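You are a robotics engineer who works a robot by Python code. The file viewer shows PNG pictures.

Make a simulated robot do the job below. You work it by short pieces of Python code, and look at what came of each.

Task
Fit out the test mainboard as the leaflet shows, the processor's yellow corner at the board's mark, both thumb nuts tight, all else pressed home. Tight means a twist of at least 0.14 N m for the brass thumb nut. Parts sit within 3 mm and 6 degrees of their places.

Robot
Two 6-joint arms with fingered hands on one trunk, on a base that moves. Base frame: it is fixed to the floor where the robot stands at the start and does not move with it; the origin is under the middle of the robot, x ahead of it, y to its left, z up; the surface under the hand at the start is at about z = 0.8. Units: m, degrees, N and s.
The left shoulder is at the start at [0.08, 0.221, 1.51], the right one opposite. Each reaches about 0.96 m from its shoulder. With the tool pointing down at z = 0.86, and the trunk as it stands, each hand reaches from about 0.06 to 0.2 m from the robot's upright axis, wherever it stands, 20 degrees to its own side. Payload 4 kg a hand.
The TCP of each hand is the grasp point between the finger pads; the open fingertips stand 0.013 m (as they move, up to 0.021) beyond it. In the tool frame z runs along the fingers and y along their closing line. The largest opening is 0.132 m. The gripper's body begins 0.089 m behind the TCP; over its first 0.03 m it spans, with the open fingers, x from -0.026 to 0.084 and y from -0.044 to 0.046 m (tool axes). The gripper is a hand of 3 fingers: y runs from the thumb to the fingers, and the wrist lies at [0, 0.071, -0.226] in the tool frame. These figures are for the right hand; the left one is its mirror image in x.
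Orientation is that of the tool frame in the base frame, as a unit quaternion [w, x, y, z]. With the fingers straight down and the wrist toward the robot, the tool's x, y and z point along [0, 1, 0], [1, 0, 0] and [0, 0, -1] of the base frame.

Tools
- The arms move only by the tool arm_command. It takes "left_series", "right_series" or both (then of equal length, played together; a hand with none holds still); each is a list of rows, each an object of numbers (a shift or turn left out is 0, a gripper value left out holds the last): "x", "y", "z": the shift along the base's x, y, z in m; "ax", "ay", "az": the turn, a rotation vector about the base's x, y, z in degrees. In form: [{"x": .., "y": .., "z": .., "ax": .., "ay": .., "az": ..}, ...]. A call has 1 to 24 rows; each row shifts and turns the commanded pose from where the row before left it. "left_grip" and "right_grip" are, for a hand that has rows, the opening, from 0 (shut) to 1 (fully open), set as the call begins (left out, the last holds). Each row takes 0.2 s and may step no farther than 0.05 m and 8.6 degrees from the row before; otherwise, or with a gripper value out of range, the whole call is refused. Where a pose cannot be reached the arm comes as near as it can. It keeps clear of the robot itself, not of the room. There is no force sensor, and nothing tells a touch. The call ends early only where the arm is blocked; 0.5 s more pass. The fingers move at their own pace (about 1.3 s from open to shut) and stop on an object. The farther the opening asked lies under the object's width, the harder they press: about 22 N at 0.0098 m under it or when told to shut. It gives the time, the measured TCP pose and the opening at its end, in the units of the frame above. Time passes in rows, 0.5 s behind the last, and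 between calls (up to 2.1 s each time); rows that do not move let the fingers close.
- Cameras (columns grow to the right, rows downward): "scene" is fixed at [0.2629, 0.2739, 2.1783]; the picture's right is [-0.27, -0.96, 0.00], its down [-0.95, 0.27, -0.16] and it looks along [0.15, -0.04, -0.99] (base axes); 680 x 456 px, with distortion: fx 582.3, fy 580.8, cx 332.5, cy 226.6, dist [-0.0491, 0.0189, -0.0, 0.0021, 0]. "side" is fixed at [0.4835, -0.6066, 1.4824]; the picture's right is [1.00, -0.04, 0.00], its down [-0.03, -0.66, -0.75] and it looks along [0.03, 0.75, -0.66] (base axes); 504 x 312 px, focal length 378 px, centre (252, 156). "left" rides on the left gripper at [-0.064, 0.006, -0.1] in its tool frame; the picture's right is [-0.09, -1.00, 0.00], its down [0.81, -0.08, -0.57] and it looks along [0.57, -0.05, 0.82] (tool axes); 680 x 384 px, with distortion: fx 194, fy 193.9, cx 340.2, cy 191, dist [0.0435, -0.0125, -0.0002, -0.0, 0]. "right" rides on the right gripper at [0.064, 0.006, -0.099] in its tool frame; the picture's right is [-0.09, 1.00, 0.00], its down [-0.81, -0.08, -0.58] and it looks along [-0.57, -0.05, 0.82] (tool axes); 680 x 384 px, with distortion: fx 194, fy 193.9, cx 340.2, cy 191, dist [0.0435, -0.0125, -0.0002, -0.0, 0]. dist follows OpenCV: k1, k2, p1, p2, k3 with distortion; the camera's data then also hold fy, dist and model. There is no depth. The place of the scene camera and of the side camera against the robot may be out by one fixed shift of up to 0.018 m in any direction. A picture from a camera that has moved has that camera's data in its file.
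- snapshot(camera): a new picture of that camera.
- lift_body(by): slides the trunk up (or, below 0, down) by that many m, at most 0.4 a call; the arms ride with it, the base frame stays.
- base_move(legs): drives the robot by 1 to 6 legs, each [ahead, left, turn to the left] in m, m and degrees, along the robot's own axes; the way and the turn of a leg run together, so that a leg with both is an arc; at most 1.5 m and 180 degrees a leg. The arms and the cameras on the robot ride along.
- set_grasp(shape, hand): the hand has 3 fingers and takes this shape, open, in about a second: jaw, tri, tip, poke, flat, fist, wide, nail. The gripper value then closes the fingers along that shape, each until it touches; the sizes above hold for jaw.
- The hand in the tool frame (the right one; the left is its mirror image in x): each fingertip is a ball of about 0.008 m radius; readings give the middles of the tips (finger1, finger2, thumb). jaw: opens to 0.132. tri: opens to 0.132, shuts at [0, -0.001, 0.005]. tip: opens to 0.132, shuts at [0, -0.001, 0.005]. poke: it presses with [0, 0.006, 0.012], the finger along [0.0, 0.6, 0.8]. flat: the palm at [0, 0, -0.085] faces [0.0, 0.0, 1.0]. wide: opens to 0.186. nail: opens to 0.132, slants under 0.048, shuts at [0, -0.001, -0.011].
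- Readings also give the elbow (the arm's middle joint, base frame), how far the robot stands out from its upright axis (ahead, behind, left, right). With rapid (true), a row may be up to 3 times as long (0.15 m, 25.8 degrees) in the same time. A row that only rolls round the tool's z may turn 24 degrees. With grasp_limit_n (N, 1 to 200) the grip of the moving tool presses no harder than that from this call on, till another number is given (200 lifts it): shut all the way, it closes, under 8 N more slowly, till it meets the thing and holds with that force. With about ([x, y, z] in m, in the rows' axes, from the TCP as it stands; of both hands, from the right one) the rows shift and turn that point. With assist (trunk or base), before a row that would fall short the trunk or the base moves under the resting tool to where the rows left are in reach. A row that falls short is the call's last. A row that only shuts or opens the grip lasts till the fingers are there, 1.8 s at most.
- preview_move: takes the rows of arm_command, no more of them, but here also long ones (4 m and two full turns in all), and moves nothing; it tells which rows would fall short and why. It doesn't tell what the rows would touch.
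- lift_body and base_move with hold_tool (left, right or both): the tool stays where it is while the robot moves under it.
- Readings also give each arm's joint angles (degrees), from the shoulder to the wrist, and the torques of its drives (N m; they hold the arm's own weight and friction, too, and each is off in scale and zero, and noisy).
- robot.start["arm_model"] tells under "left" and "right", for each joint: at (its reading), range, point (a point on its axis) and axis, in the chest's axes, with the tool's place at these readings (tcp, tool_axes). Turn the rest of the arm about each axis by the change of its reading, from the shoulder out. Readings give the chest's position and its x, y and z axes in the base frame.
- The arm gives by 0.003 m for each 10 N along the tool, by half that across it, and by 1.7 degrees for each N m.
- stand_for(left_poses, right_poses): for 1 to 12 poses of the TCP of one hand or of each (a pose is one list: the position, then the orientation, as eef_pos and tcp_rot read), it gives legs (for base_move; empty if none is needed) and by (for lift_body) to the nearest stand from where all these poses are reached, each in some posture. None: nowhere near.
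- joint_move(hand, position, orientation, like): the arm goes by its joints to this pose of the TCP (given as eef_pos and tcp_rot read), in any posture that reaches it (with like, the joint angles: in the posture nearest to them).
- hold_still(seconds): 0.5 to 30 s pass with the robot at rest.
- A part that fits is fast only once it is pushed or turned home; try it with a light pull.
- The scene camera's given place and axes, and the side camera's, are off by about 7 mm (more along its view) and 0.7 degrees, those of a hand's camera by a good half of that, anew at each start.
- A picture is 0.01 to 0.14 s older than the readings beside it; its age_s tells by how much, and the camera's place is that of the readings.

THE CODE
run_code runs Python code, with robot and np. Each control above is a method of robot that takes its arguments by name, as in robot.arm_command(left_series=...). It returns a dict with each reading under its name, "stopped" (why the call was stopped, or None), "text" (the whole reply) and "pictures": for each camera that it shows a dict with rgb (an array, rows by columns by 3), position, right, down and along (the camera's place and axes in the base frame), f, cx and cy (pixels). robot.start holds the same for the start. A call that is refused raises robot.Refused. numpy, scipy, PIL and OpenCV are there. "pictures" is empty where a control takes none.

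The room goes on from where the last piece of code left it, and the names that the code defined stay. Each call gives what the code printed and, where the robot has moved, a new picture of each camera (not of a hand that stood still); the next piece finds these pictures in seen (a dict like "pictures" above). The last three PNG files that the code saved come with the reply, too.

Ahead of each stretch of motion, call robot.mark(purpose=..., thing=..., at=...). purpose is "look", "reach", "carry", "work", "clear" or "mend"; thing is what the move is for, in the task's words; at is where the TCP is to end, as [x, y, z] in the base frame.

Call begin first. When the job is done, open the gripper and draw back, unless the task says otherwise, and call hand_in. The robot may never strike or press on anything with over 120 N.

Request:
begin()

```text
The code runs in /workdir/runs/start0.
time: 0.0
left_eef_pos: [0.7296, 0.222, 1.0418]
left_tcp_rot: [0.175, 0.685, 0.685, 0.175]
left_width: 0.1321
left_shape: jaw
left_fingertips: [[-0.0123, 0.0735, 0.0046], [0.0118, 0.0747, 0.005], [-0.0004, -0.0751, 0.0038]]
left_joint angles: [0.0, 37.0, 0.0, 66.5, 0.0, -114.7, 0.0]
left_joint torques: [1.76, 21.97, -0.82, 7.74, -0.13, -0.13, 0.3]
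left_elbow: [0.3355, 0.2203, 1.2351]
right_eef_pos: [0.6655, -0.0272, 1.0398]
right_tcp_rot: [-0.001, 0.707, 0.707, -0.001]
right_width: 0.1318
right_shape: jaw
right_fingertips: [[0.0118, 0.0746, 0.0051], [-0.0126, 0.0742, 0.0052], [0.0, -0.0752, 0.0037]]
right_joint angles: [-16.5, 64.4, 0.0, 12.5, 11.6, -115.1, 17.8]
right_joint torques: [2.58, 34.51, 2.64, 6.17, 0.18, -0.89, -0.26]
right_elbow: [0.4219, -0.1207, 1.3827]
trunk travel left (down, up): [-0.763, 0.077]
robot x, y, heading: [-0.0012, 0.0018, -0.0]
stands out: [0.807, 0.29, 0.293, 0.309]
chest position: [0.0063, 0.0003, 1.5118]
chest axes: [[1.0, 0.0, -0.0039], [0.0, 1.0, -0.0006], [0.0039, 0.0006, 1.0]]
at 0 s; pictures: scene, right, left, side
```

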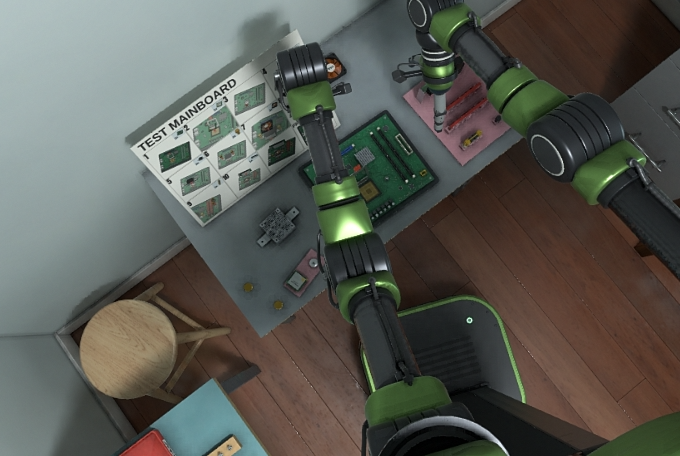

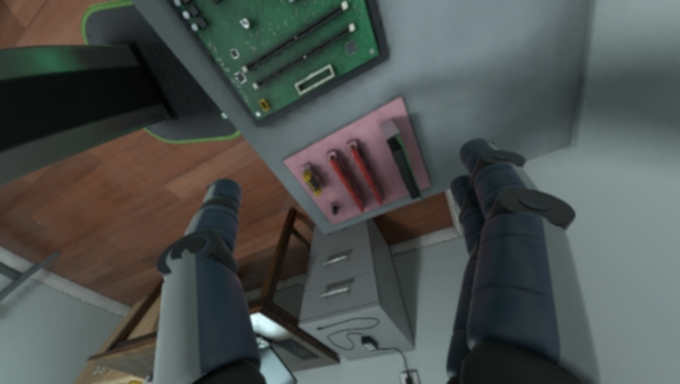

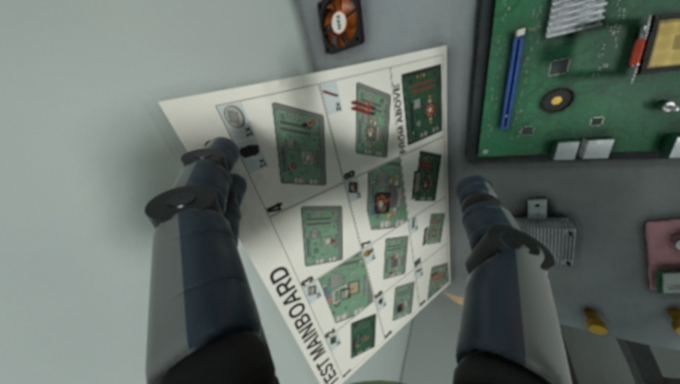

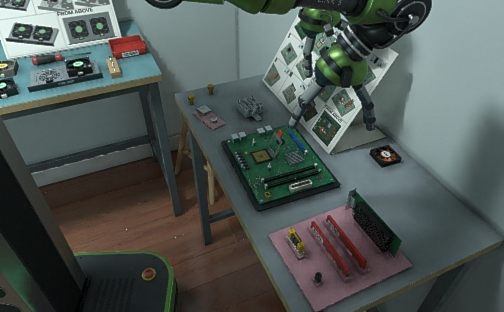

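```python
import cv2, json
from PIL import Image
print(robot.start.keys())
P=robot.start['pictures']
for k,v in P.items():
    print(k,{a:(b if a!='rgb' else b.shape) for a,b in v.items()})
print(json.dumps(robot.start['arm_model'],default=lambda o:np.asarray(o).tolist()))
def crop(p,box,s,name,interp=cv2.INTER_CUBIC):
    im=p['rgb'] if isinstance(p,dict) else p
    x0,y0,x1,y1=box
    c=cv2.resize(np.ascontiguousarray(im[y0:y1,x0:x1]),None,fx=s,fy=s,interpolation=interp)
    Image.fromarray(c).save(name)
crop(P['scene'],(120,20,360,240),5,'a.png')
crop(P['left'],(150,0,680,384),2.5,'b.png')
crop(P['side'],(160,0,440,312),4,'c.png')
```

```text
dict_keys(['stopped', 'text', 'time', 'left_eef_pos', 'left_tcp_rot', 'left_width', 'left_shape', 'left_fingertips', 'left_joint angles', 'left_joint torques', 'left_elbow', 'right_eef_pos', 'right_tcp_rot', 'right_width', 'right_shape', 'right_fingertips', 'right_joint angles', 'right_joint torques', 'right_elbow', 'trunk travel left (down, up)', 'robot x, y, heading', 'stands out', 'chest position', 'chest axes', 'pictures', 'arm_model'])
scene {'position': array([0.2629, 0.2739, 2.1783]), 'right': array([-0.2699, -0.9629,  0.    ]), 'down': array([-0.9508,  0.2665, -0.1581]), 'along': array([ 0.1523, -0.0427, -0.9874]), 'f': 582.3, 'cx': 332.5, 'cy': 226.6, 'fy': 580.8, 'dist': array([-0.0491,  0.0189, -0.    ,  0.0021,  0.    ]), 'model': 'radial', 'age_s': 0.033, 'rgb': (456, 680, 3)}
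right {'position': array([0.6708, 0.0372, 1.1392]), 'right': array([ 0.9958, -0.092 , -0.    ]), 'down': array([-0.0752, -0.8142,  0.5757]), 'along': array([-0.053 , -0.5732, -0.8176]), 'f': 194.0, 'cx': 340.2, 'cy': 191.0, 'fy': 193.9, 'dist': array([ 0.0435, -0.0125, -0.0002, -0.    ,  0.    ]), 'model': 'radial', 'age_s': 0.032, 'rgb': (384, 680, 3)}
left {'position': array([0.687 , 0.158 , 1.1325]), 'right': array([-0.8742, -0.0929, -0.4766]), 'down': array([-0.3416,  0.8153,  0.4676]), 'along': array([ 0.3451,  0.5716, -0.7444]), 'f': 194.0, 'cx': 340.2, 'cy': 191.0, 'fy': 193.9, 'dist': array([ 0.0435, -0.0125, -0.0002, -0.    ,  0.    ]), 'model': 'radial', 'age_s': 0.023, 'rgb': (384, 680, 3)}
side {'position': array([ 0.4835, -0.6066,  1.4824]), 'right': array([ 0.9991, -0.0419,  0.    ]), 'down': array([-0.0278, -0.6626, -0.7484]), 'along': array([ 0.0313,  0.7478, -0.6632]), 'f': 378.5, 'cx': 252.0, 'cy': 156.0, 'age_s': 0.053, 'rgb': (312, 504, 3)}
{"left": {"at": [0.0, 37.01, 0.0, 66.47, -0.02, -114.67, -0.03], "range": [[-107.0, 107.0], [-66.0, 124.0], [0.0, 0.0], [2.0, 147.0], [-164.0, 164.0], [-115.0, 115.0], [-172.0, 172.0]], "point": [[0.0737, 0.2199, 0.1042], [0.0741, 0.22, 0.0006], [0.1421, 0.22, -0.089], [0.3312, 0.2201, -0.275], [0.4465, 0.2201, -0.2859], [0.6725, 0.2201, -0.2308], [0.6592, 0.2201, -0.2995]], "axis": [[-0.0039, -0.0006, 1.0], [0.0, -1.0, -0.0006], [0.0, 0.0, 0.0], [0.0, -1.0, -0.0006], [-0.9715, 0.0002, -0.2371], [0.0, -1.0, -0.0009], [0.19, -0.0008, 0.9818]], "slides": [false, false, false, false, false, false, false], "tcp": [0.7202, 0.2202, -0.4624], "tool_axes": [[0.0004, 1.0, 0.0008], [0.8742, -0.0007, 0.4855], [0.4855, 0.0005, -0.8742]]}, "right": {"at": [-16.51, 64.39, 0.0, 12.51, 11.6, -115.14, 17.8], "range": [[-107.0, 107.0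], [-66.0, 124.0], [0.0, 0.0], [2.0, 147.0], [-164.0, 164.0], [-115.0, 115.0], [-172.0, 172.0]], "point": [[0.0737, -0.2218, 0.1039], [0.0741, -0.2217, 0.0003], [0.1715, -0.1929, -0.0479], [0.4145, -0.1209, -0.1262], [0.5087, -0.093, -0.1875], [0.7261, -0.0286, -0.2394], [0.6814, -0.0286, -0.2933]], "axis": [[0.0039, 0.0006, -1.0], [0.2841, -0.9588, 0.0006], [0.0, 0.0, 0.0], [0.2841, -0.9588, 0.0006], [0.9347, 0.2769, -0.2228], [0.2354, -0.952, -0.1955], [-0.6381, 0.0003, -0.7699]], "slides": [false, false, false, false, false, false, false], "tcp": [0.6567, -0.0285, -0.4654], "tool_axes": [[0.0, 1.0, 0.0004], [1.0, 0.0, 0.006], [0.006, 0.0004, -1.0]]}}
at 0 s; pictures: a.png, b.png, c.png
```

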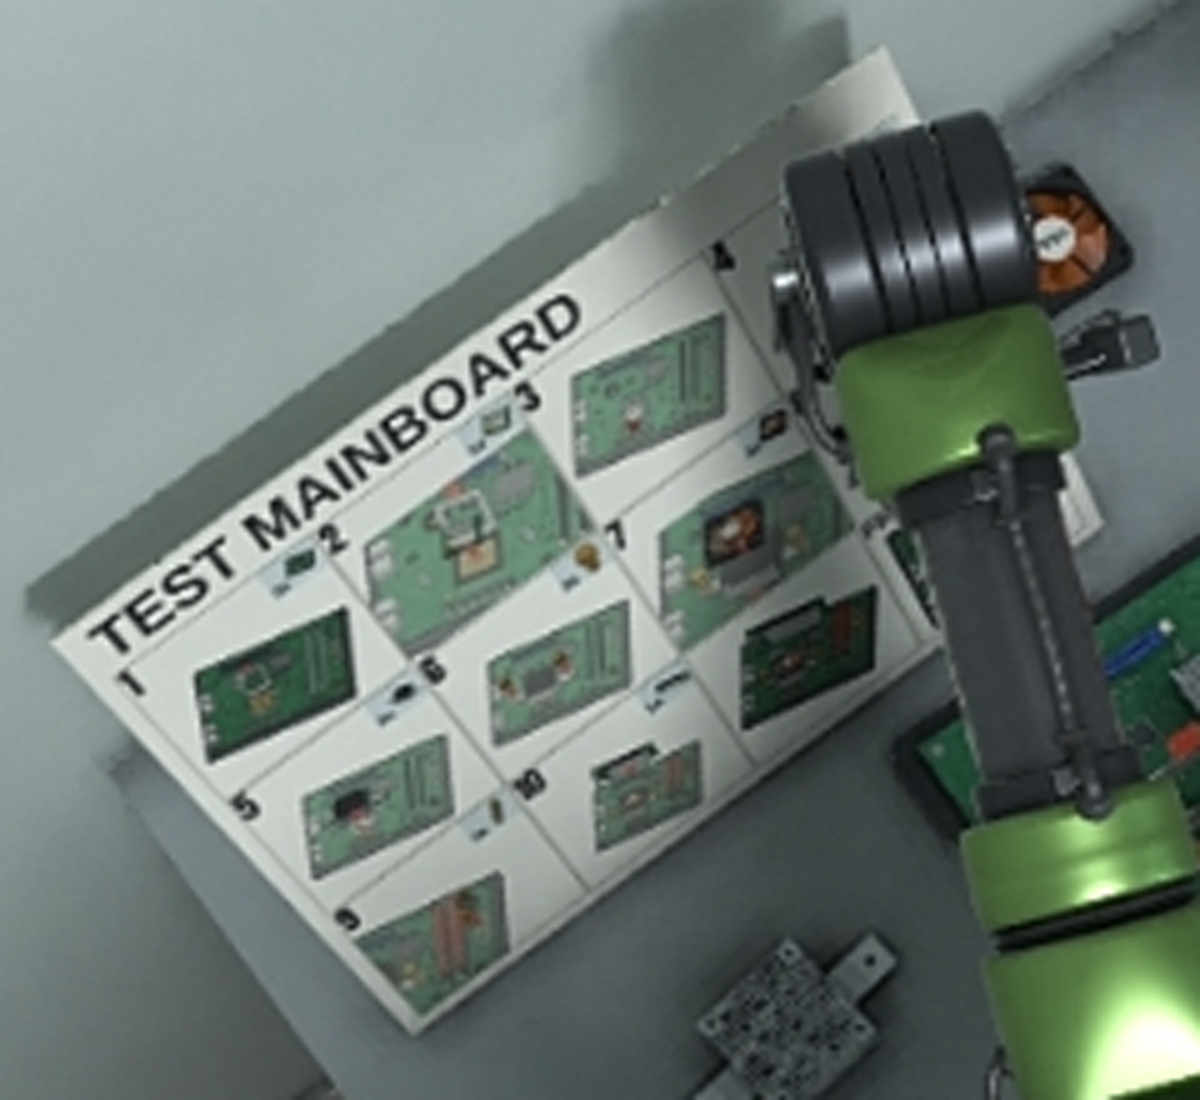

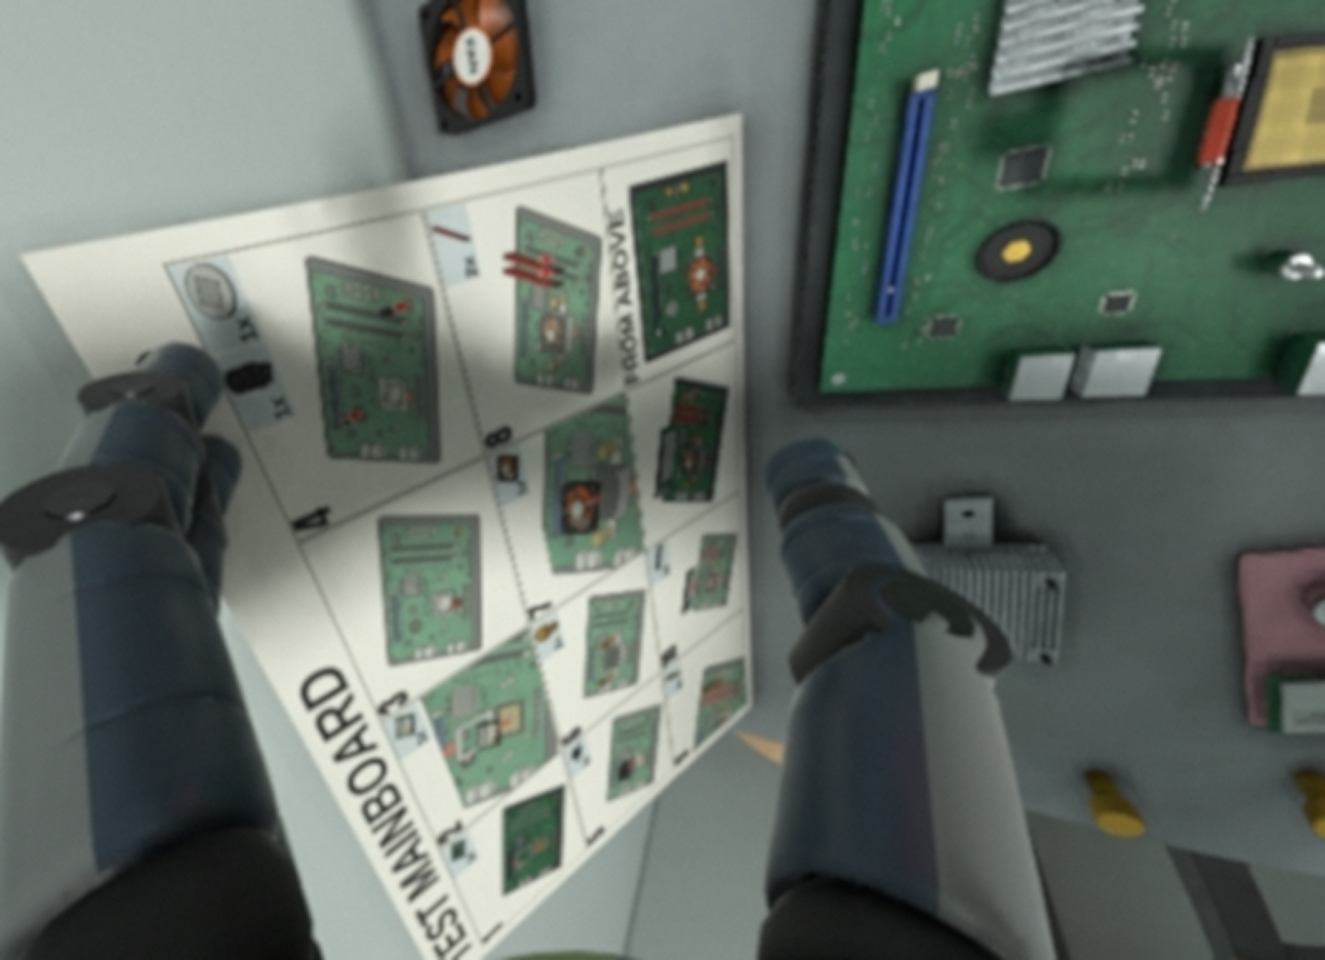

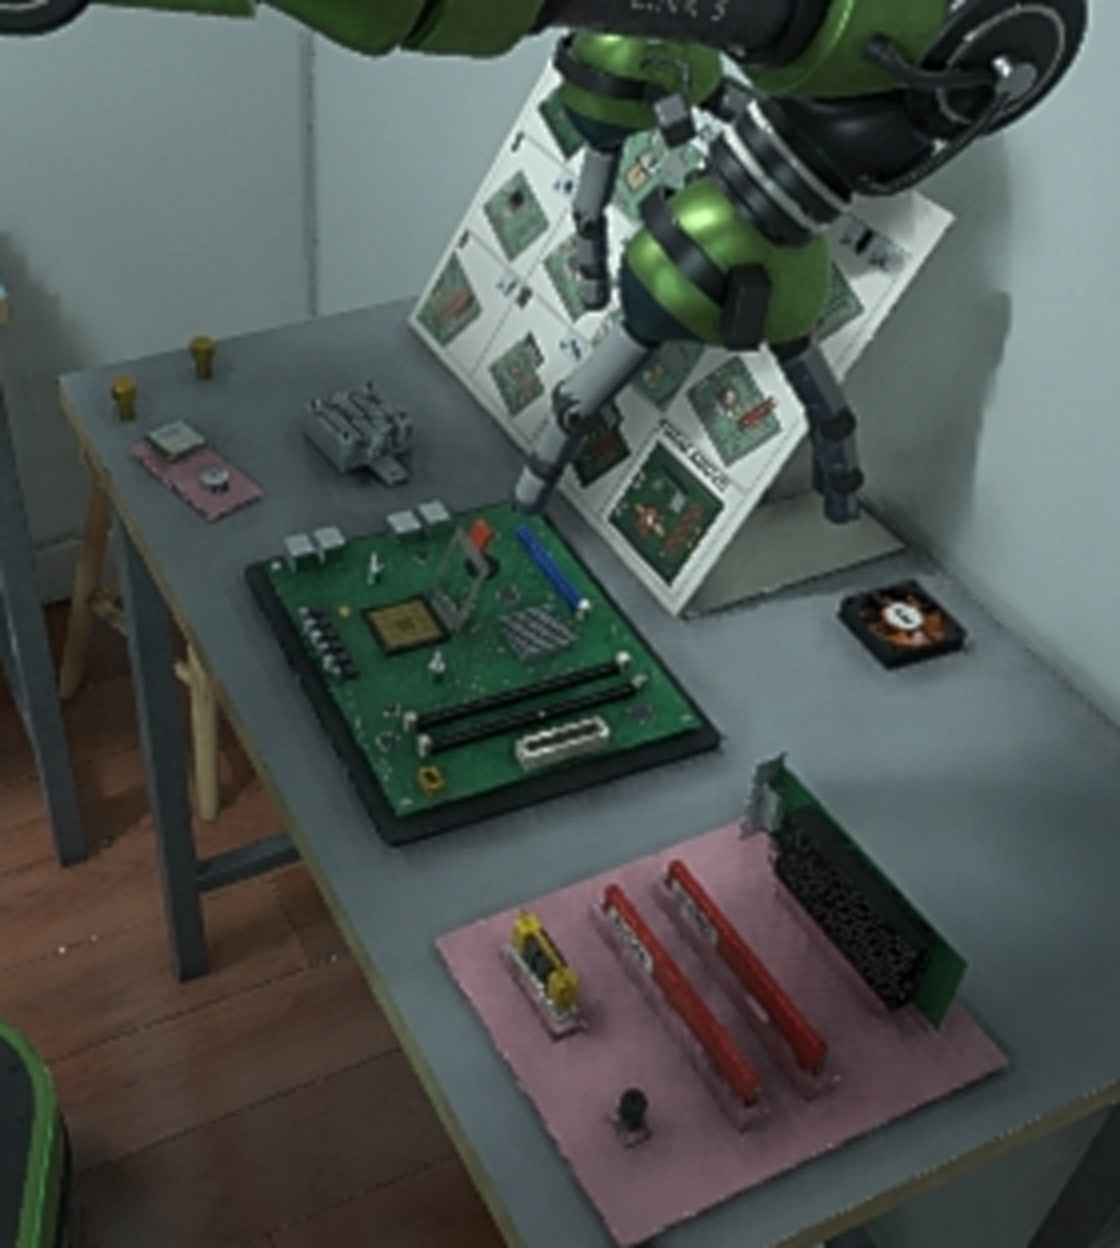

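```python
from scipy.spatial.transform import Rotation as Rot
import pickle, time
np.set_printoptions(precision=4,suppress=True,linewidth=150)
def snap(cam,n=1):
    ps=[robot.snapshot(camera=cam)['pictures'][cam] for i in range(n)]
    p=dict(ps[-1]); p['rgb']=np.clip(np.mean([q['rgb'].astype(np.float32) for q in ps],0)+0.5,0,255).astype(np.uint8)
    return p
def Kd(p):
    K=np.array([[p['f'],0,p['cx']],[0,p.get('fy',p['f']),p['cy']],[0,0,1.]])
    return K,np.array(p.get('dist',np.zeros(5)),float)
def camR(p):
    R=np.array([p['right'],p['down'],p['along']],float)
    u,s,vt=np.linalg.svd(R); return u@vt
def proj(p,X):
    X=np.asarray(X,float); sh=X.shape[:-1]; X=X.reshape(-1,3)
    c=(X-p['position'])@camR(p).T
    K,d=Kd(p); x=c[:,0]/c[:,2]; y=c[:,1]/c[:,2]; r2=x*x+y*y
    g=1+d[0]*r2+d[1]*r2**2+d[4]*r2**3
    xd=x*g+2*d[2]*x*y+d[3]*(r2+2*x*x); yd=y*g+d[2]*(r2+2*y*y)+2*d[3]*x*y
    uv=np.stack([K[0,0]*xd+K[0,2],K[1,1]*yd+K[1,2]],-1)
    uv[(c[:,2]<=0)|(r2>5.5)]=-1000
    return uv.reshape(sh+(2,))
def ray(p,uv):
    K,d=Kd(p); uv=np.asarray(uv,float); sh=uv.shape[:-1]
    n=cv2.undistortPointsIter(uv.reshape(-1,1,2),K,d,None,None,(cv2.TERM_CRITERIA_COUNT,50,0)).reshape(-1,2)
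    r=np.c_[n,np.ones(len(n))]@camR(p); r/=np.linalg.norm(r,axis=1,keepdims=True)
    return r.reshape(sh+(3,))
def onz(p,uv,z):
    r=ray(p,uv); t=(z-p['position'][2])/r[...,2]
    return p['position']+r*t[...,None]
def tri(obs):
    A=np.zeros((3,3)); b=np.zeros(3)
    for p,uv in obs:
        r=ray(p,uv); M=np.eye(3)-np.outer(r,r); A+=M; b+=M@p['position']
    X=np.linalg.solve(A,b)
    return X,[np.round(proj(p,X)-uv,1) for p,uv in obs]
t=time.time()
S0={c:snap(c,6) for c in ['scene','side','left','right']}
print(time.time()-t)
pickle.dump(S0,open('S0.pkl','wb'))
def cropg(p,box,s,name,step=10,gain=1.0,gamma=1.0,pts=None):
    im=p['rgb'] if isinstance(p,dict) else p
    x0,y0,x1,y1=box
    c=cv2.resize(np.ascontiguousarray(im[y0:y1,x0:x1]),None,fx=s,fy=s,interpolation=cv2.INTER_CUBIC)
    c=np.clip(255*(c/255.*gain)**gamma,0,255).astype(np.uint8)
    for x in range((x0//step+1)*step,x1,step):
        X=int((x-x0+0.5)*s); cv2.line(c,(X,0),(X,8),(255,255,0),1)
        if (x//step)%2==0: cv2.putText(c,str(x),(X-12,20),0,0.4,(255,255,0),1)
    for y in range((y0//step+1)*step,y1,step):
        Y=int((y-y0+0.5)*s); cv2.line(c,(0,Y),(8,Y),(255,255,0),1)
        if (y//step)%2==0: cv2.putText(c,str(y),(10,Y+4),0,0.4,(255,255,0),1)
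    if pts is not None:
        for u in np.asarray(pts).reshape(-1,2):
            cv2.drawMarker(c,(int(round((u[0]-x0+0.5)*s)),int(round((u[1]-y0+0.5)*s))),(255,0,255),cv2.MARKER_CROSS,9,1)
    if name: Image.fromarray(c).save(name)
    return c
cropg(S0['scene'],(230,150,400,340),6,'a.png',gamma=0.8)
cropg(S0['scene'],(320,40,520,230),6,'b.png',gamma=0.8)
cropg(S0['right'],(160,0,450,240),4,'c.png',gamma=0.8)
```

```text
14.220877647399902
at 0 s; pictures: a.png, b.png, c.png
```

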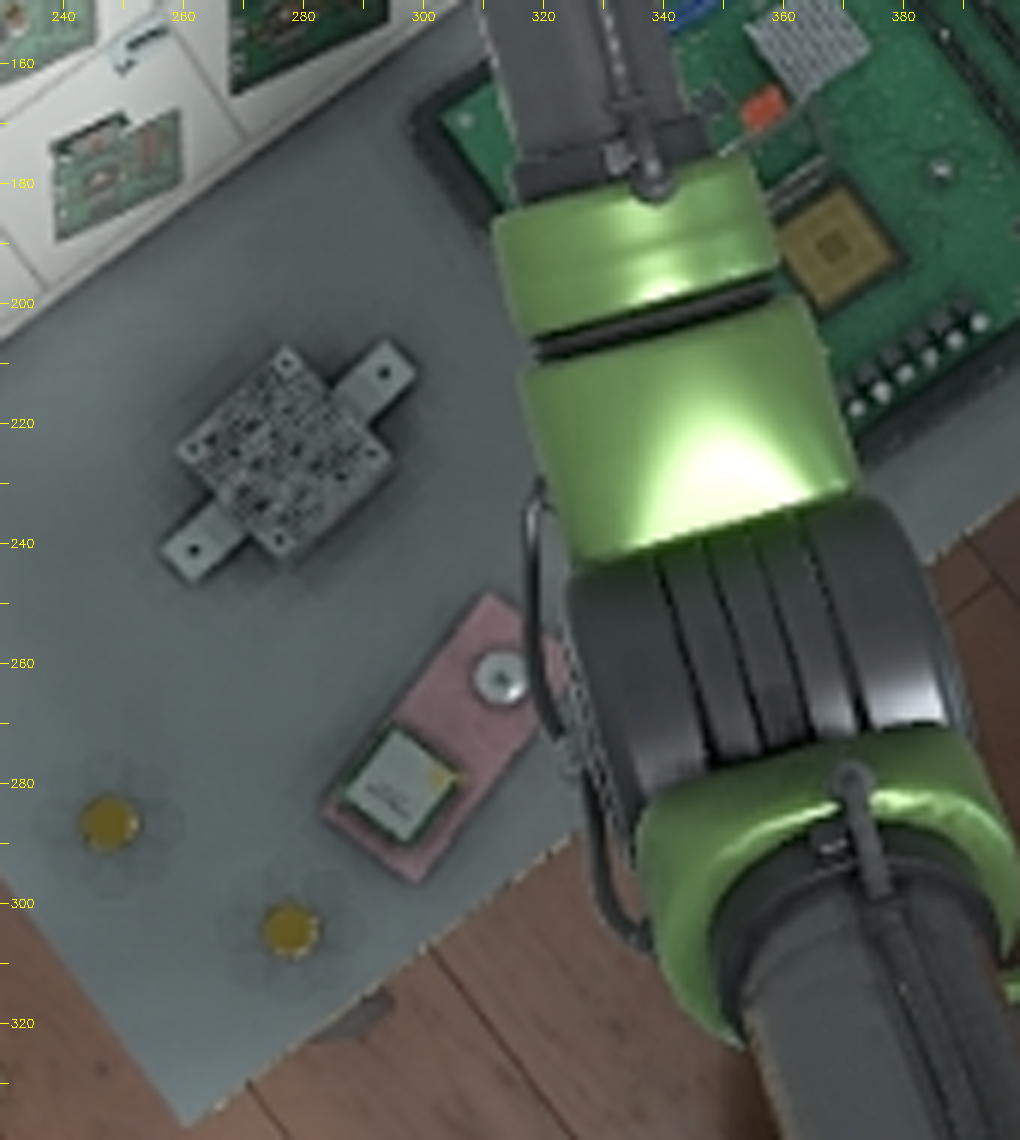

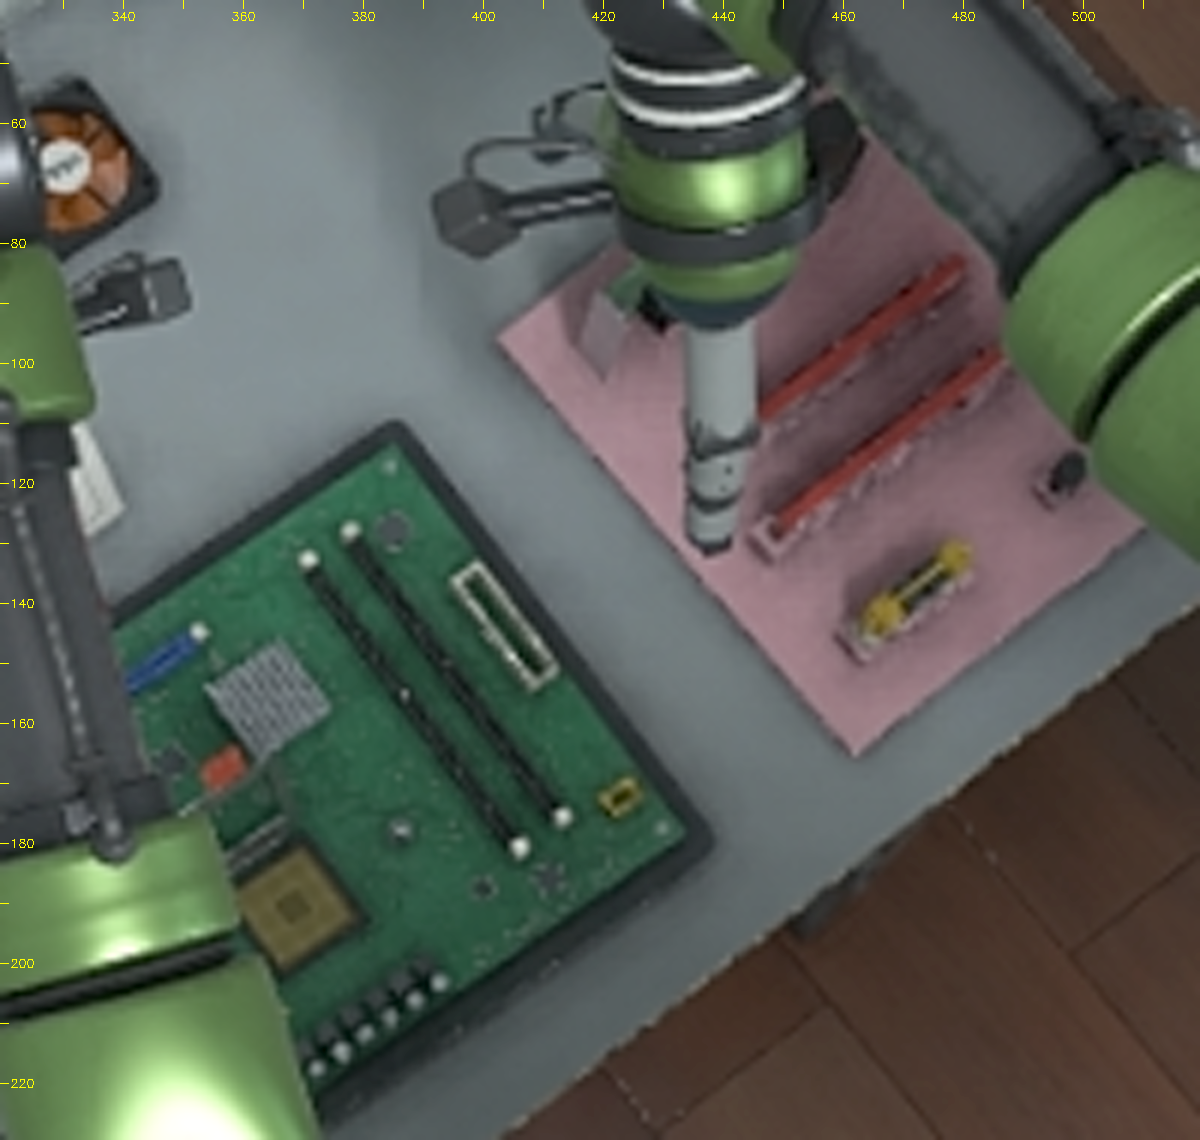

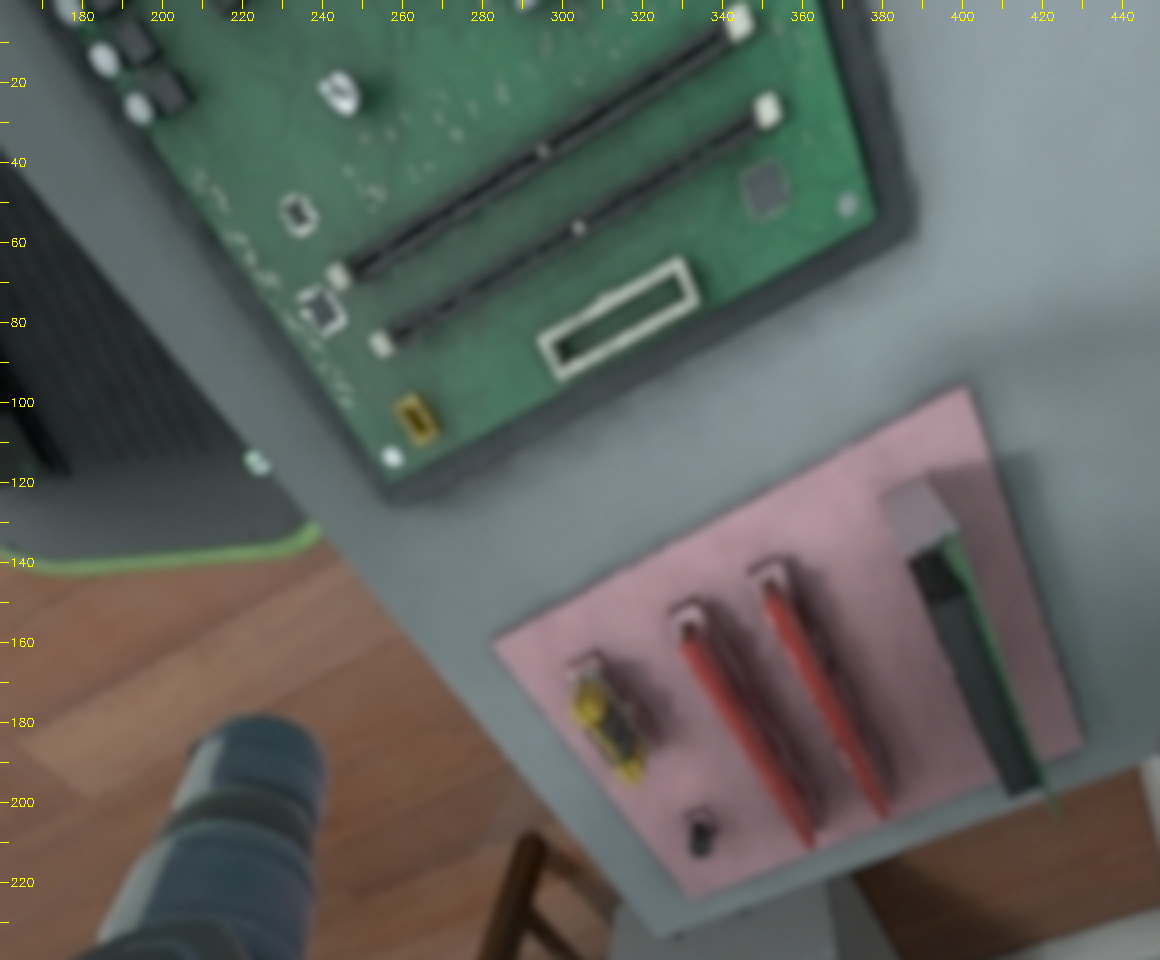

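```python
cropg(S0['side'],(170,70,350,220),7,'a.png',gamma=0.7)
cropg(S0['side'],(255,170,425,312),7,'b.png',gamma=0.7)
cropg(S0['left'],(440,0,680,350),4,'c.png',gamma=0.8)
```

```text
at 0 s; pictures: a.png, b.png, c.png
```

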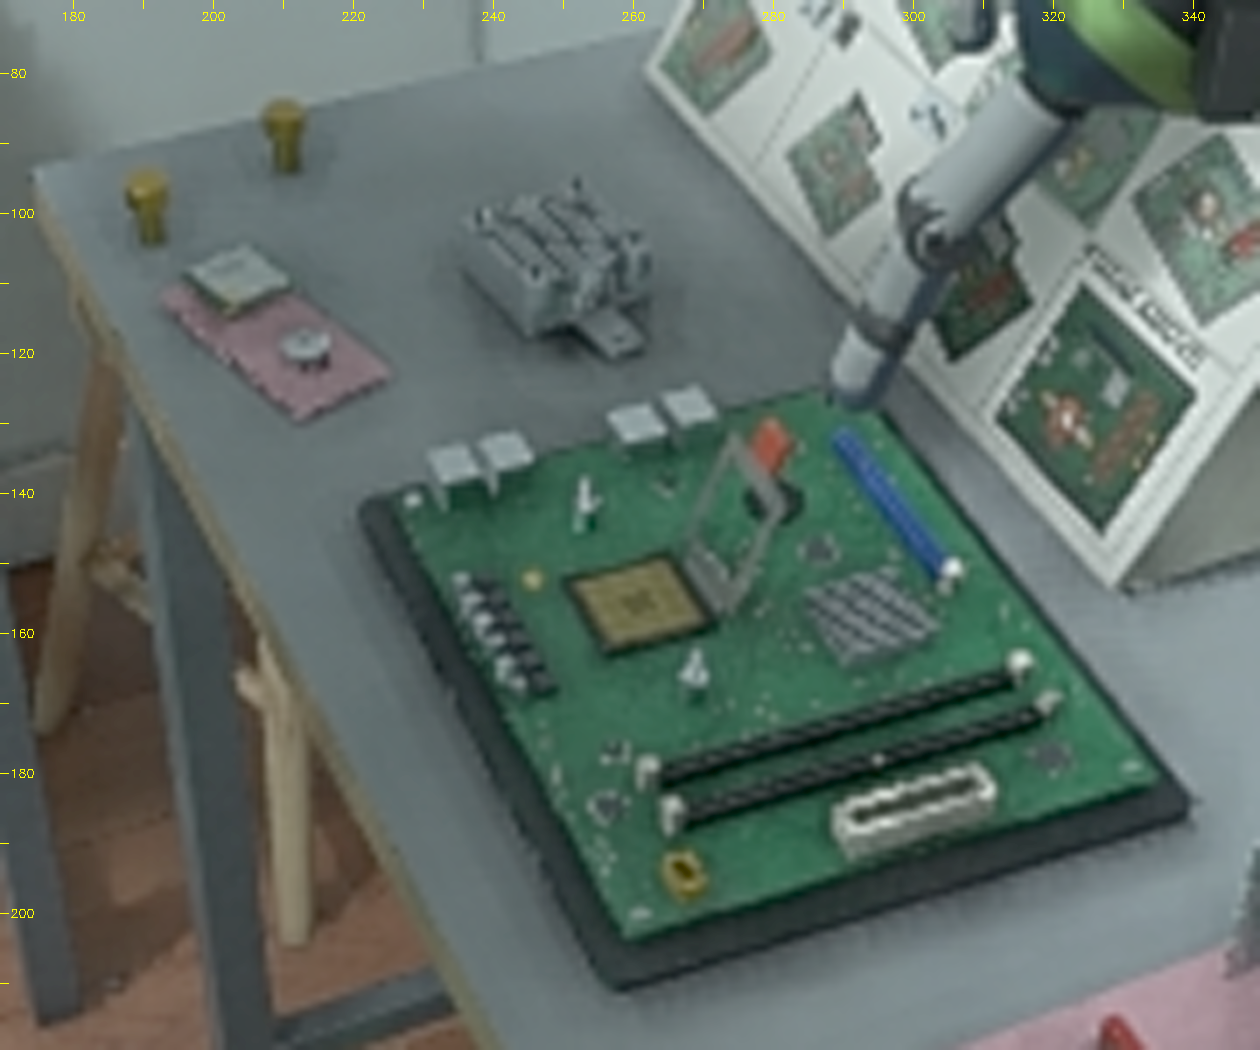

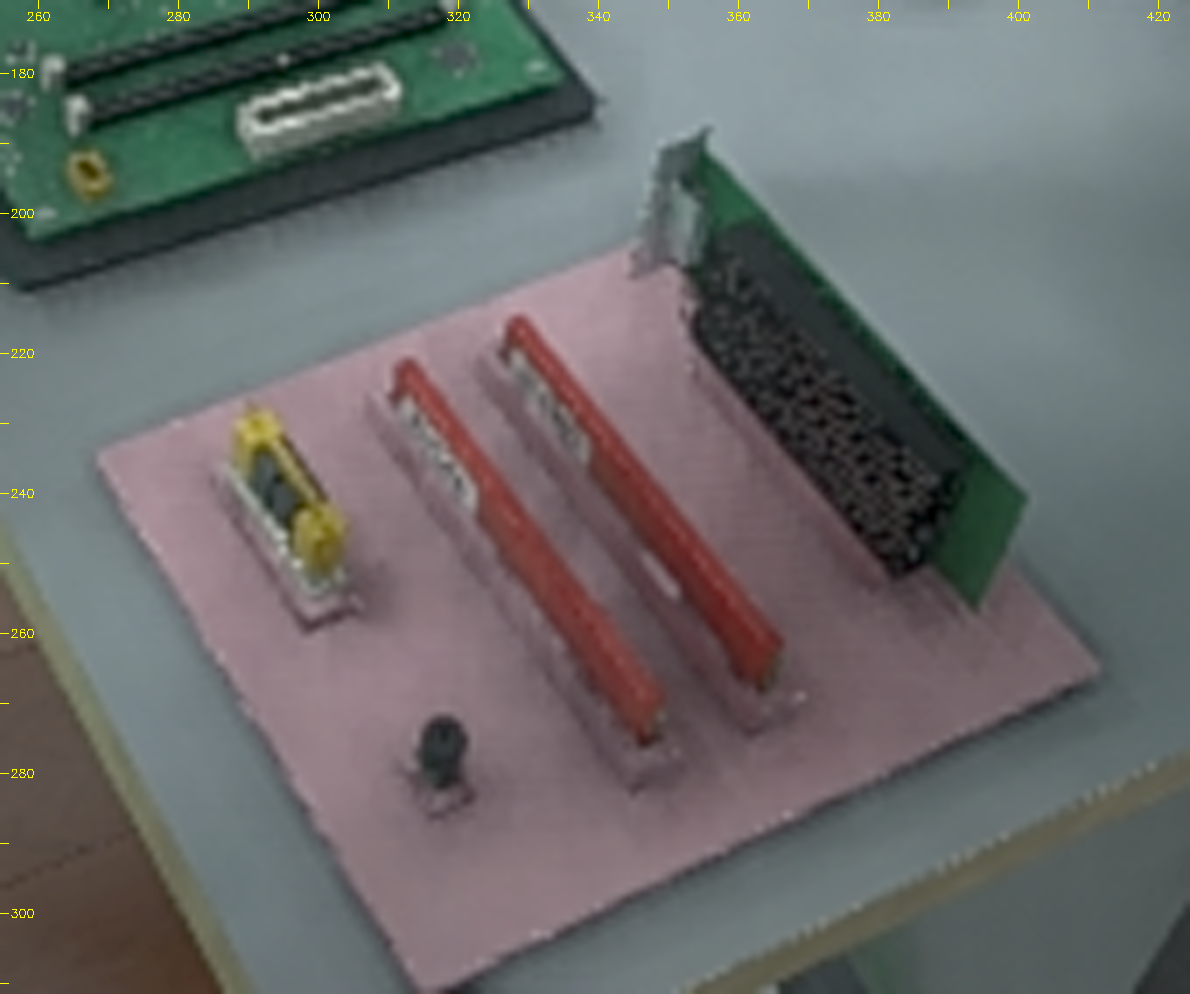

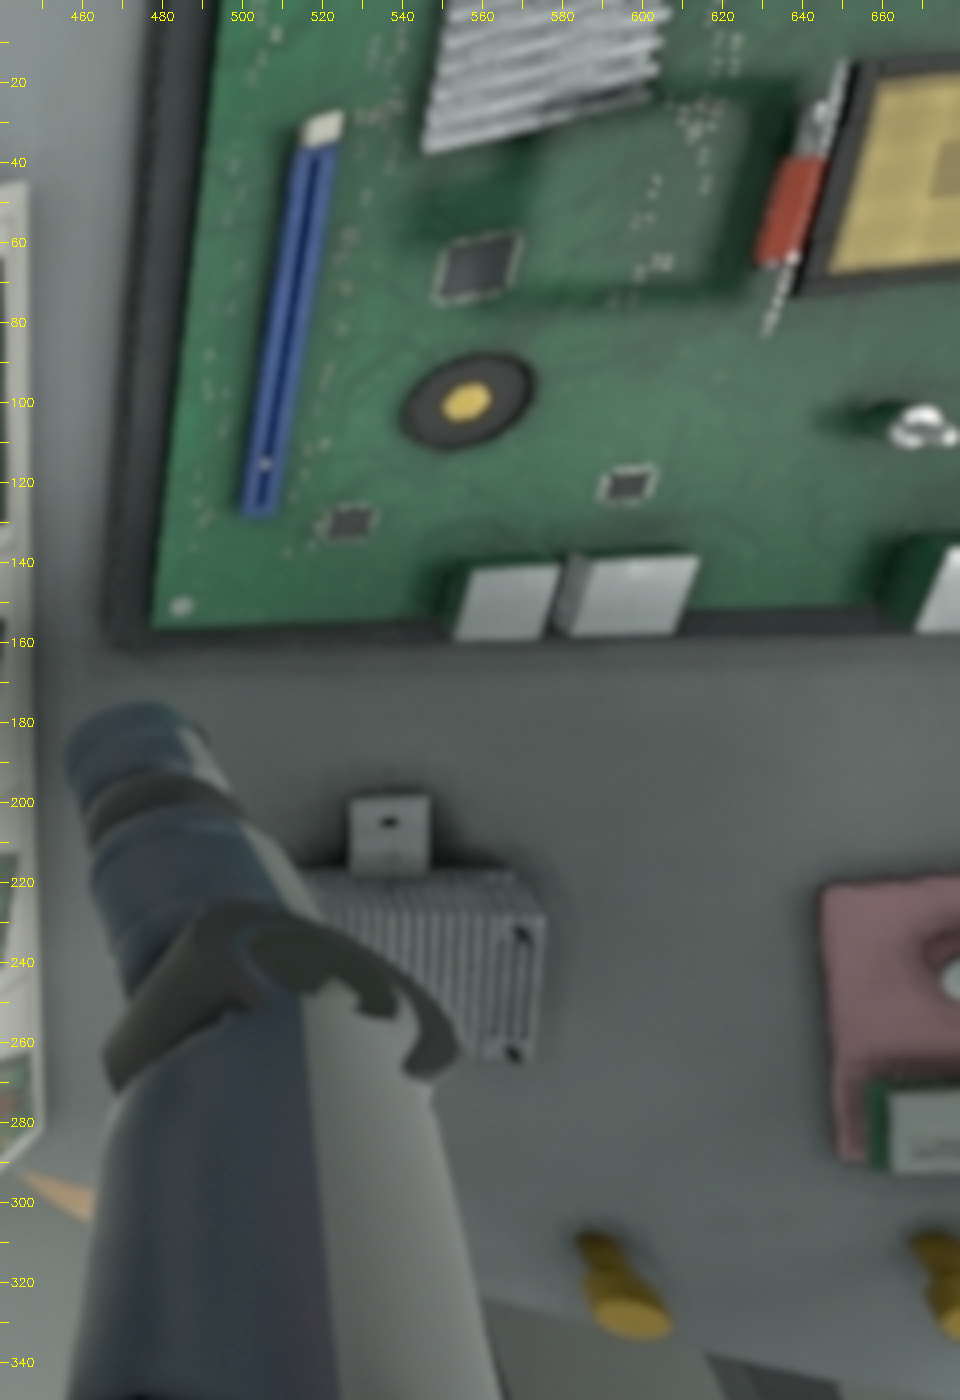

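```python
from scipy.optimize import least_squares
def cv(box,s): return lambda X,Y:np.array([box[0]+X/s-0.5,box[1]+Y/s-0.5])
sa=cv((230,150),6); sb=cv((320,40),6); da=cv((170,70),7); db=cv((255,170),7); rr=cv((160,0),4); ll=cv((440,0),4)
OB={
'screwFR':dict(scene=sb(391,466),side=da(1130,767),right=rr(848,205)),
'screwNR':dict(scene=sb(662,828),side=da(640,913),right=rr(392,457)),
'screwFL':dict(scene=sa(465,120),left=ll(181,606)),
'lf1':dict(scene=sb(308,559),side=da(1020,660),right=rr(739,20)),
'lf2':dict(scene=sb(350,530),side=da(1048,700),right=rr(768,107)),
'ln1':dict(scene=sb(519,847),side=da(648,766),right=rr(337,275)),
'ln2':dict(scene=sb(562,816),side=da(673,806),right=rr(381,344)),
'key1':dict(scene=sb(405,693),right=rr(543,151)),
'key2':dict(side=da(878,760),right=rr(579,228)),
'matNL':dict(scene=sb(855,756),side=db(97,457),right=rr(492,641)),
'matFL':dict(scene=sb(497,340),right=rr(966,385)),
'matFR':dict(side=db(1101,669),right=rr(1085,745)),
'smatFR':dict(scene=sa(490,592),side=da(393,373),left=ll(820,886)),
'nut1':dict(scene=sa(109,823),side=da(284,113),left=ll(635,1319)),
'nut2':dict(scene=sa(291,931),side=da(146,182)),
'hsR':dict(scene=sa(384,373),side=da(615,338),left=ll(389,822)),
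'tabNL':dict(scene=sa(189,1127),side=da(34,172)),
'pcil':dict(scene=sb(199,632),side=da(952,568),left=ll(323,127)),
'leafBR':dict(scene=sb(124,512),side=da(1115,588),left=ll(28,182)),
'leafBL':dict(scene=np.array([203,226.]),side=da(645,72),left=ll(44,1128)),
'fan':dict(scene=sb(65,165),side=np.array([385.3,153.5]),left=np.array([338.3,22.])),
'cpu':dict(scene=sa(400,786),side=da(236,274)),
'bat':dict(scene=sa(502,678),side=da(305,343)),
'sock':dict(scene=sb(294,906),side=da(638,602)),
'jsock':dict(scene=sb(620,797),side=da(683,868),right=rr(415,419)),
'jump':dict(scene=sb(1072,466),side=db(443,735),right=rr(701,845)),
'studR':dict(scene=sb(401,830),side=da(696,668),right=rr(341,93)),
}
def adj(p,d):
    q=dict(p); R=camR(p)@Rot.from_rotvec(d[3:6]).as_matrix().T
    q['position']=p['position']+d[:3]; q['right'],q['down'],q['along']=R; return q
cams=['scene','side','left','right']; names=list(OB)
X0=np.array([tri([(S0[c],u) for c,u in OB[n].items()])[0] for n in names])
def res(x):
    d=x[:24].reshape(4,6); X=x[24:].reshape(-1,3); C={c:adj(S0[c],d[i]) for i,c in enumerate(cams)}
    r=[]
    for j,n in enumerate(names):
        for c,u in OB[n].items(): r+=list((proj(C[c],X[j])-u)/0.4)
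    for i,c in enumerate(cams):
        sp,sr=(0.012,0.7) if i<2 else (0.003,0.3)
        r+=list(d[i,:3]/sp)+list(d[i,3:]/np.radians(sr))
    return np.array(r)
s=least_squares(res,np.r_[np.zeros(24),X0.ravel()],loss='soft_l1')
d=s.x[:24].reshape(4,6); X=s.x[24:].reshape(-1,3)
C0={c:adj(S0[c],d[i]) for i,c in enumerate(cams)}
print(d[:,:3],np.degrees(d[:,3:]))
for j,n in enumerate(names): print(n,X[j],{c:np.round(proj(C0[c],X[j])-u,1).tolist() for c,u in OB[n].items()})
PT=dict(zip(names,X))
```

```text
[[ 0.0034 -0.0045 -0.0006]
 [ 0.005  -0.0015 -0.    ]
 [ 0.0024  0.0012  0.0018]
 [-0.0038 -0.0008 -0.0017]] [[ 0.657  -0.1674  0.2508]
 [-0.57   -0.0516  0.1988]
 [ 0.0066 -0.1145  0.0893]
 [-0.1051  0.1083 -0.2142]]
screwFR [0.7072 0.033  0.8197] {'scene': [-0.1, -0.1], 'side': [-0.0, 0.0], 'right': [-0.1, 0.0]}
screwNR [ 0.5321 -0.0287  0.821 ] {'scene': [0.1, 0.1], 'side': [-0.1, -0.1], 'right': [0.1, -0.0]}
screwFL [0.6305 0.2491 0.8195] {'scene': [0.1, 0.0], 'left': [-0.0, 0.0]}
lf1 [0.675 0.078 0.83 ] {'scene': [-0.1, -0.0], 'side': [0.1, -0.0], 'right': [-0.1, 0.0]}
lf2 [0.6822 0.0587 0.8288] {'scene': [-0.3, 0.2], 'side': [0.2, -0.1], 'right': [-0.0, 0.1]}
ln1 [0.538  0.03   0.8302] {'scene': [0.1, 0.1], 'side': [-0.1, -0.1], 'right': [0.1, -0.0]}
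ln2 [0.5454 0.0097 0.831 ] {'scene': [0.3, -0.0], 'side': [-0.0, -0.0], 'right': [0.0, -0.1]}
key1 [0.6121 0.0554 0.8258] {'scene': [-0.1, -0.0], 'right': [-0.0, 0.0]}
key2 [0.6189 0.0355 0.824 ] {'side': [0.1, 0.0], 'right': [-0.0, -0.0]}
matNL [ 0.5433 -0.1157  0.8055] {'scene': [-0.1, -0.0], 'side': [-0.2, -0.0], 'right': [0.1, 0.0]}
matFL [ 0.76   -0.0314  0.7839] {'scene': [-0.1, 0.0], 'right': [-0.0, 0.1]}
matFR [ 0.8284 -0.2011  0.8061] {'side': [0.1, -0.0], 'right': [-0.1, -0.0]}
smatFR [0.446  0.2894 0.8041] {'scene': [-0.1, -0.1], 'side': [0.0, 0.3], 'left': [0.0, 0.1]}
nut1 [0.3946 0.454  0.8324] {'scene': [-0.0, -0.0], 'side': [-0.1, -0.1], 'left': [0.0, -0.1]}
nut2 [0.336  0.3966 0.8331] {'scene': [-0.0, -0.1], 'side': [-0.1, 0.0]}
hsR [0.5412 0.3073 0.8082] {'scene': [0.0, 0.2], 'side': [0.2, -0.1], 'left': [0.0, -0.1]}
tabNL [0.2749 0.4574 0.8005] {'scene': [-0.1, -0.1], 'side': [-0.2, 0.0]}
pcil [0.6573 0.1279 0.8306] {'scene': [0.1, -0.1], 'side': [-0.0, 0.0], 'left': [0.0, 0.0]}
leafBR [0.7218 0.1409 0.8069] {'scene': [0.1, -0.1], 'side': [-0.9, 0.0], 'left': [-0.1, -0.0]}
leafBL [0.5665 0.526  0.8069] {'scene': [-0.0, 0.0], 'side': [0.1, 0.0], 'left': [0.1, 0.0]}
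fan [0.8707 0.1257 0.8156] {'scene': [-0.1, 0.0], 'side': [-0.1, 0.0], 'left': [-0.0, -0.1]}
cpu [0.379  0.3426 0.8206] {'scene': [0.1, 0.2], 'side': [0.3, -0.0]}
bat [0.4098 0.2935 0.8189] {'scene': [0.0, 0.0], 'side': [0.0, -0.0]}
sock [0.5402 0.1216 0.8232] {'scene': [0.0, 0.1], 'side': [0.1, -0.0]}
jsock [ 0.5475 -0.0152  0.8271] {'scene': [0.2, 0.0], 'side': [0.1, 0.0], 'right': [-0.0, -0.1]}
jump [ 0.6296 -0.2292  0.8305] {'scene': [-0.1, 0.2], 'side': [0.1, 0.0], 'right': [0.1, 0.1]}
studR [0.5577 0.0729 0.8332] {'scene': [0.2, -0.5], 'side': [-0.0, 0.5], 'right': [-0.1, -0.1]}
at 0 s; pictures: none, as the robot has not moved
```

```python
TR,e=tri([(C0['scene'],np.array([296.3,29.0])),(C0['left'],np.array([158.,101.5])),(C0['side'],np.array([397.8,53.3]))]);print(TR,e)
BR,BL=PT['leafBR'],PT['leafBL']
lu=(BR-BL); LW=np.linalg.norm(lu); lu/=LW
lv=TR-BR; lv-=lu*(lv@lu); LH=np.linalg.norm(lv); lv/=LH
ln=np.cross(lu,lv); print(LW,LH,lu,lv,ln)
def planeview(p,o,u,v,ur,vr,res,name=None,gamma=1.0,gain=1.0,interp=cv2.INTER_CUBIC):
    a=np.arange(ur[0],ur[1],res); b=np.arange(vr[1],vr[0],-res)
    A,B=np.meshgrid(a,b); X=o+A[...,None]*u+B[...,None]*v
    uv=proj(p,X).astype(np.float32)
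    im=cv2.remap(p['rgb'],uv[...,0],uv[...,1],interp)
    im=np.clip(255*(im/255.*gain)**gamma,0,255).astype(np.uint8)
    if name: Image.fromarray(im).save(name)
    return im
planeview(C0['left'],BL,lu,lv,(0,LW),(0,LH),0.0003,'a.png');
planeview(C0['scene'],BL,lu,lv,(0,LW),(0,LH),0.0003,'b.png');
```

```text
[0.8607 0.1975 1.066 ] [array([-0.3, -0.5]), array([-0.8, -0.9]), array([-0.6,  0.2])]
0.41520190462364415 0.2994342512856978 [ 0.374  -0.9274 -0.0001] [0.4647 0.1873 0.8655] [-0.8026 -0.3238  0.501 ]
at 0 s; pictures: a.png, b.png
```

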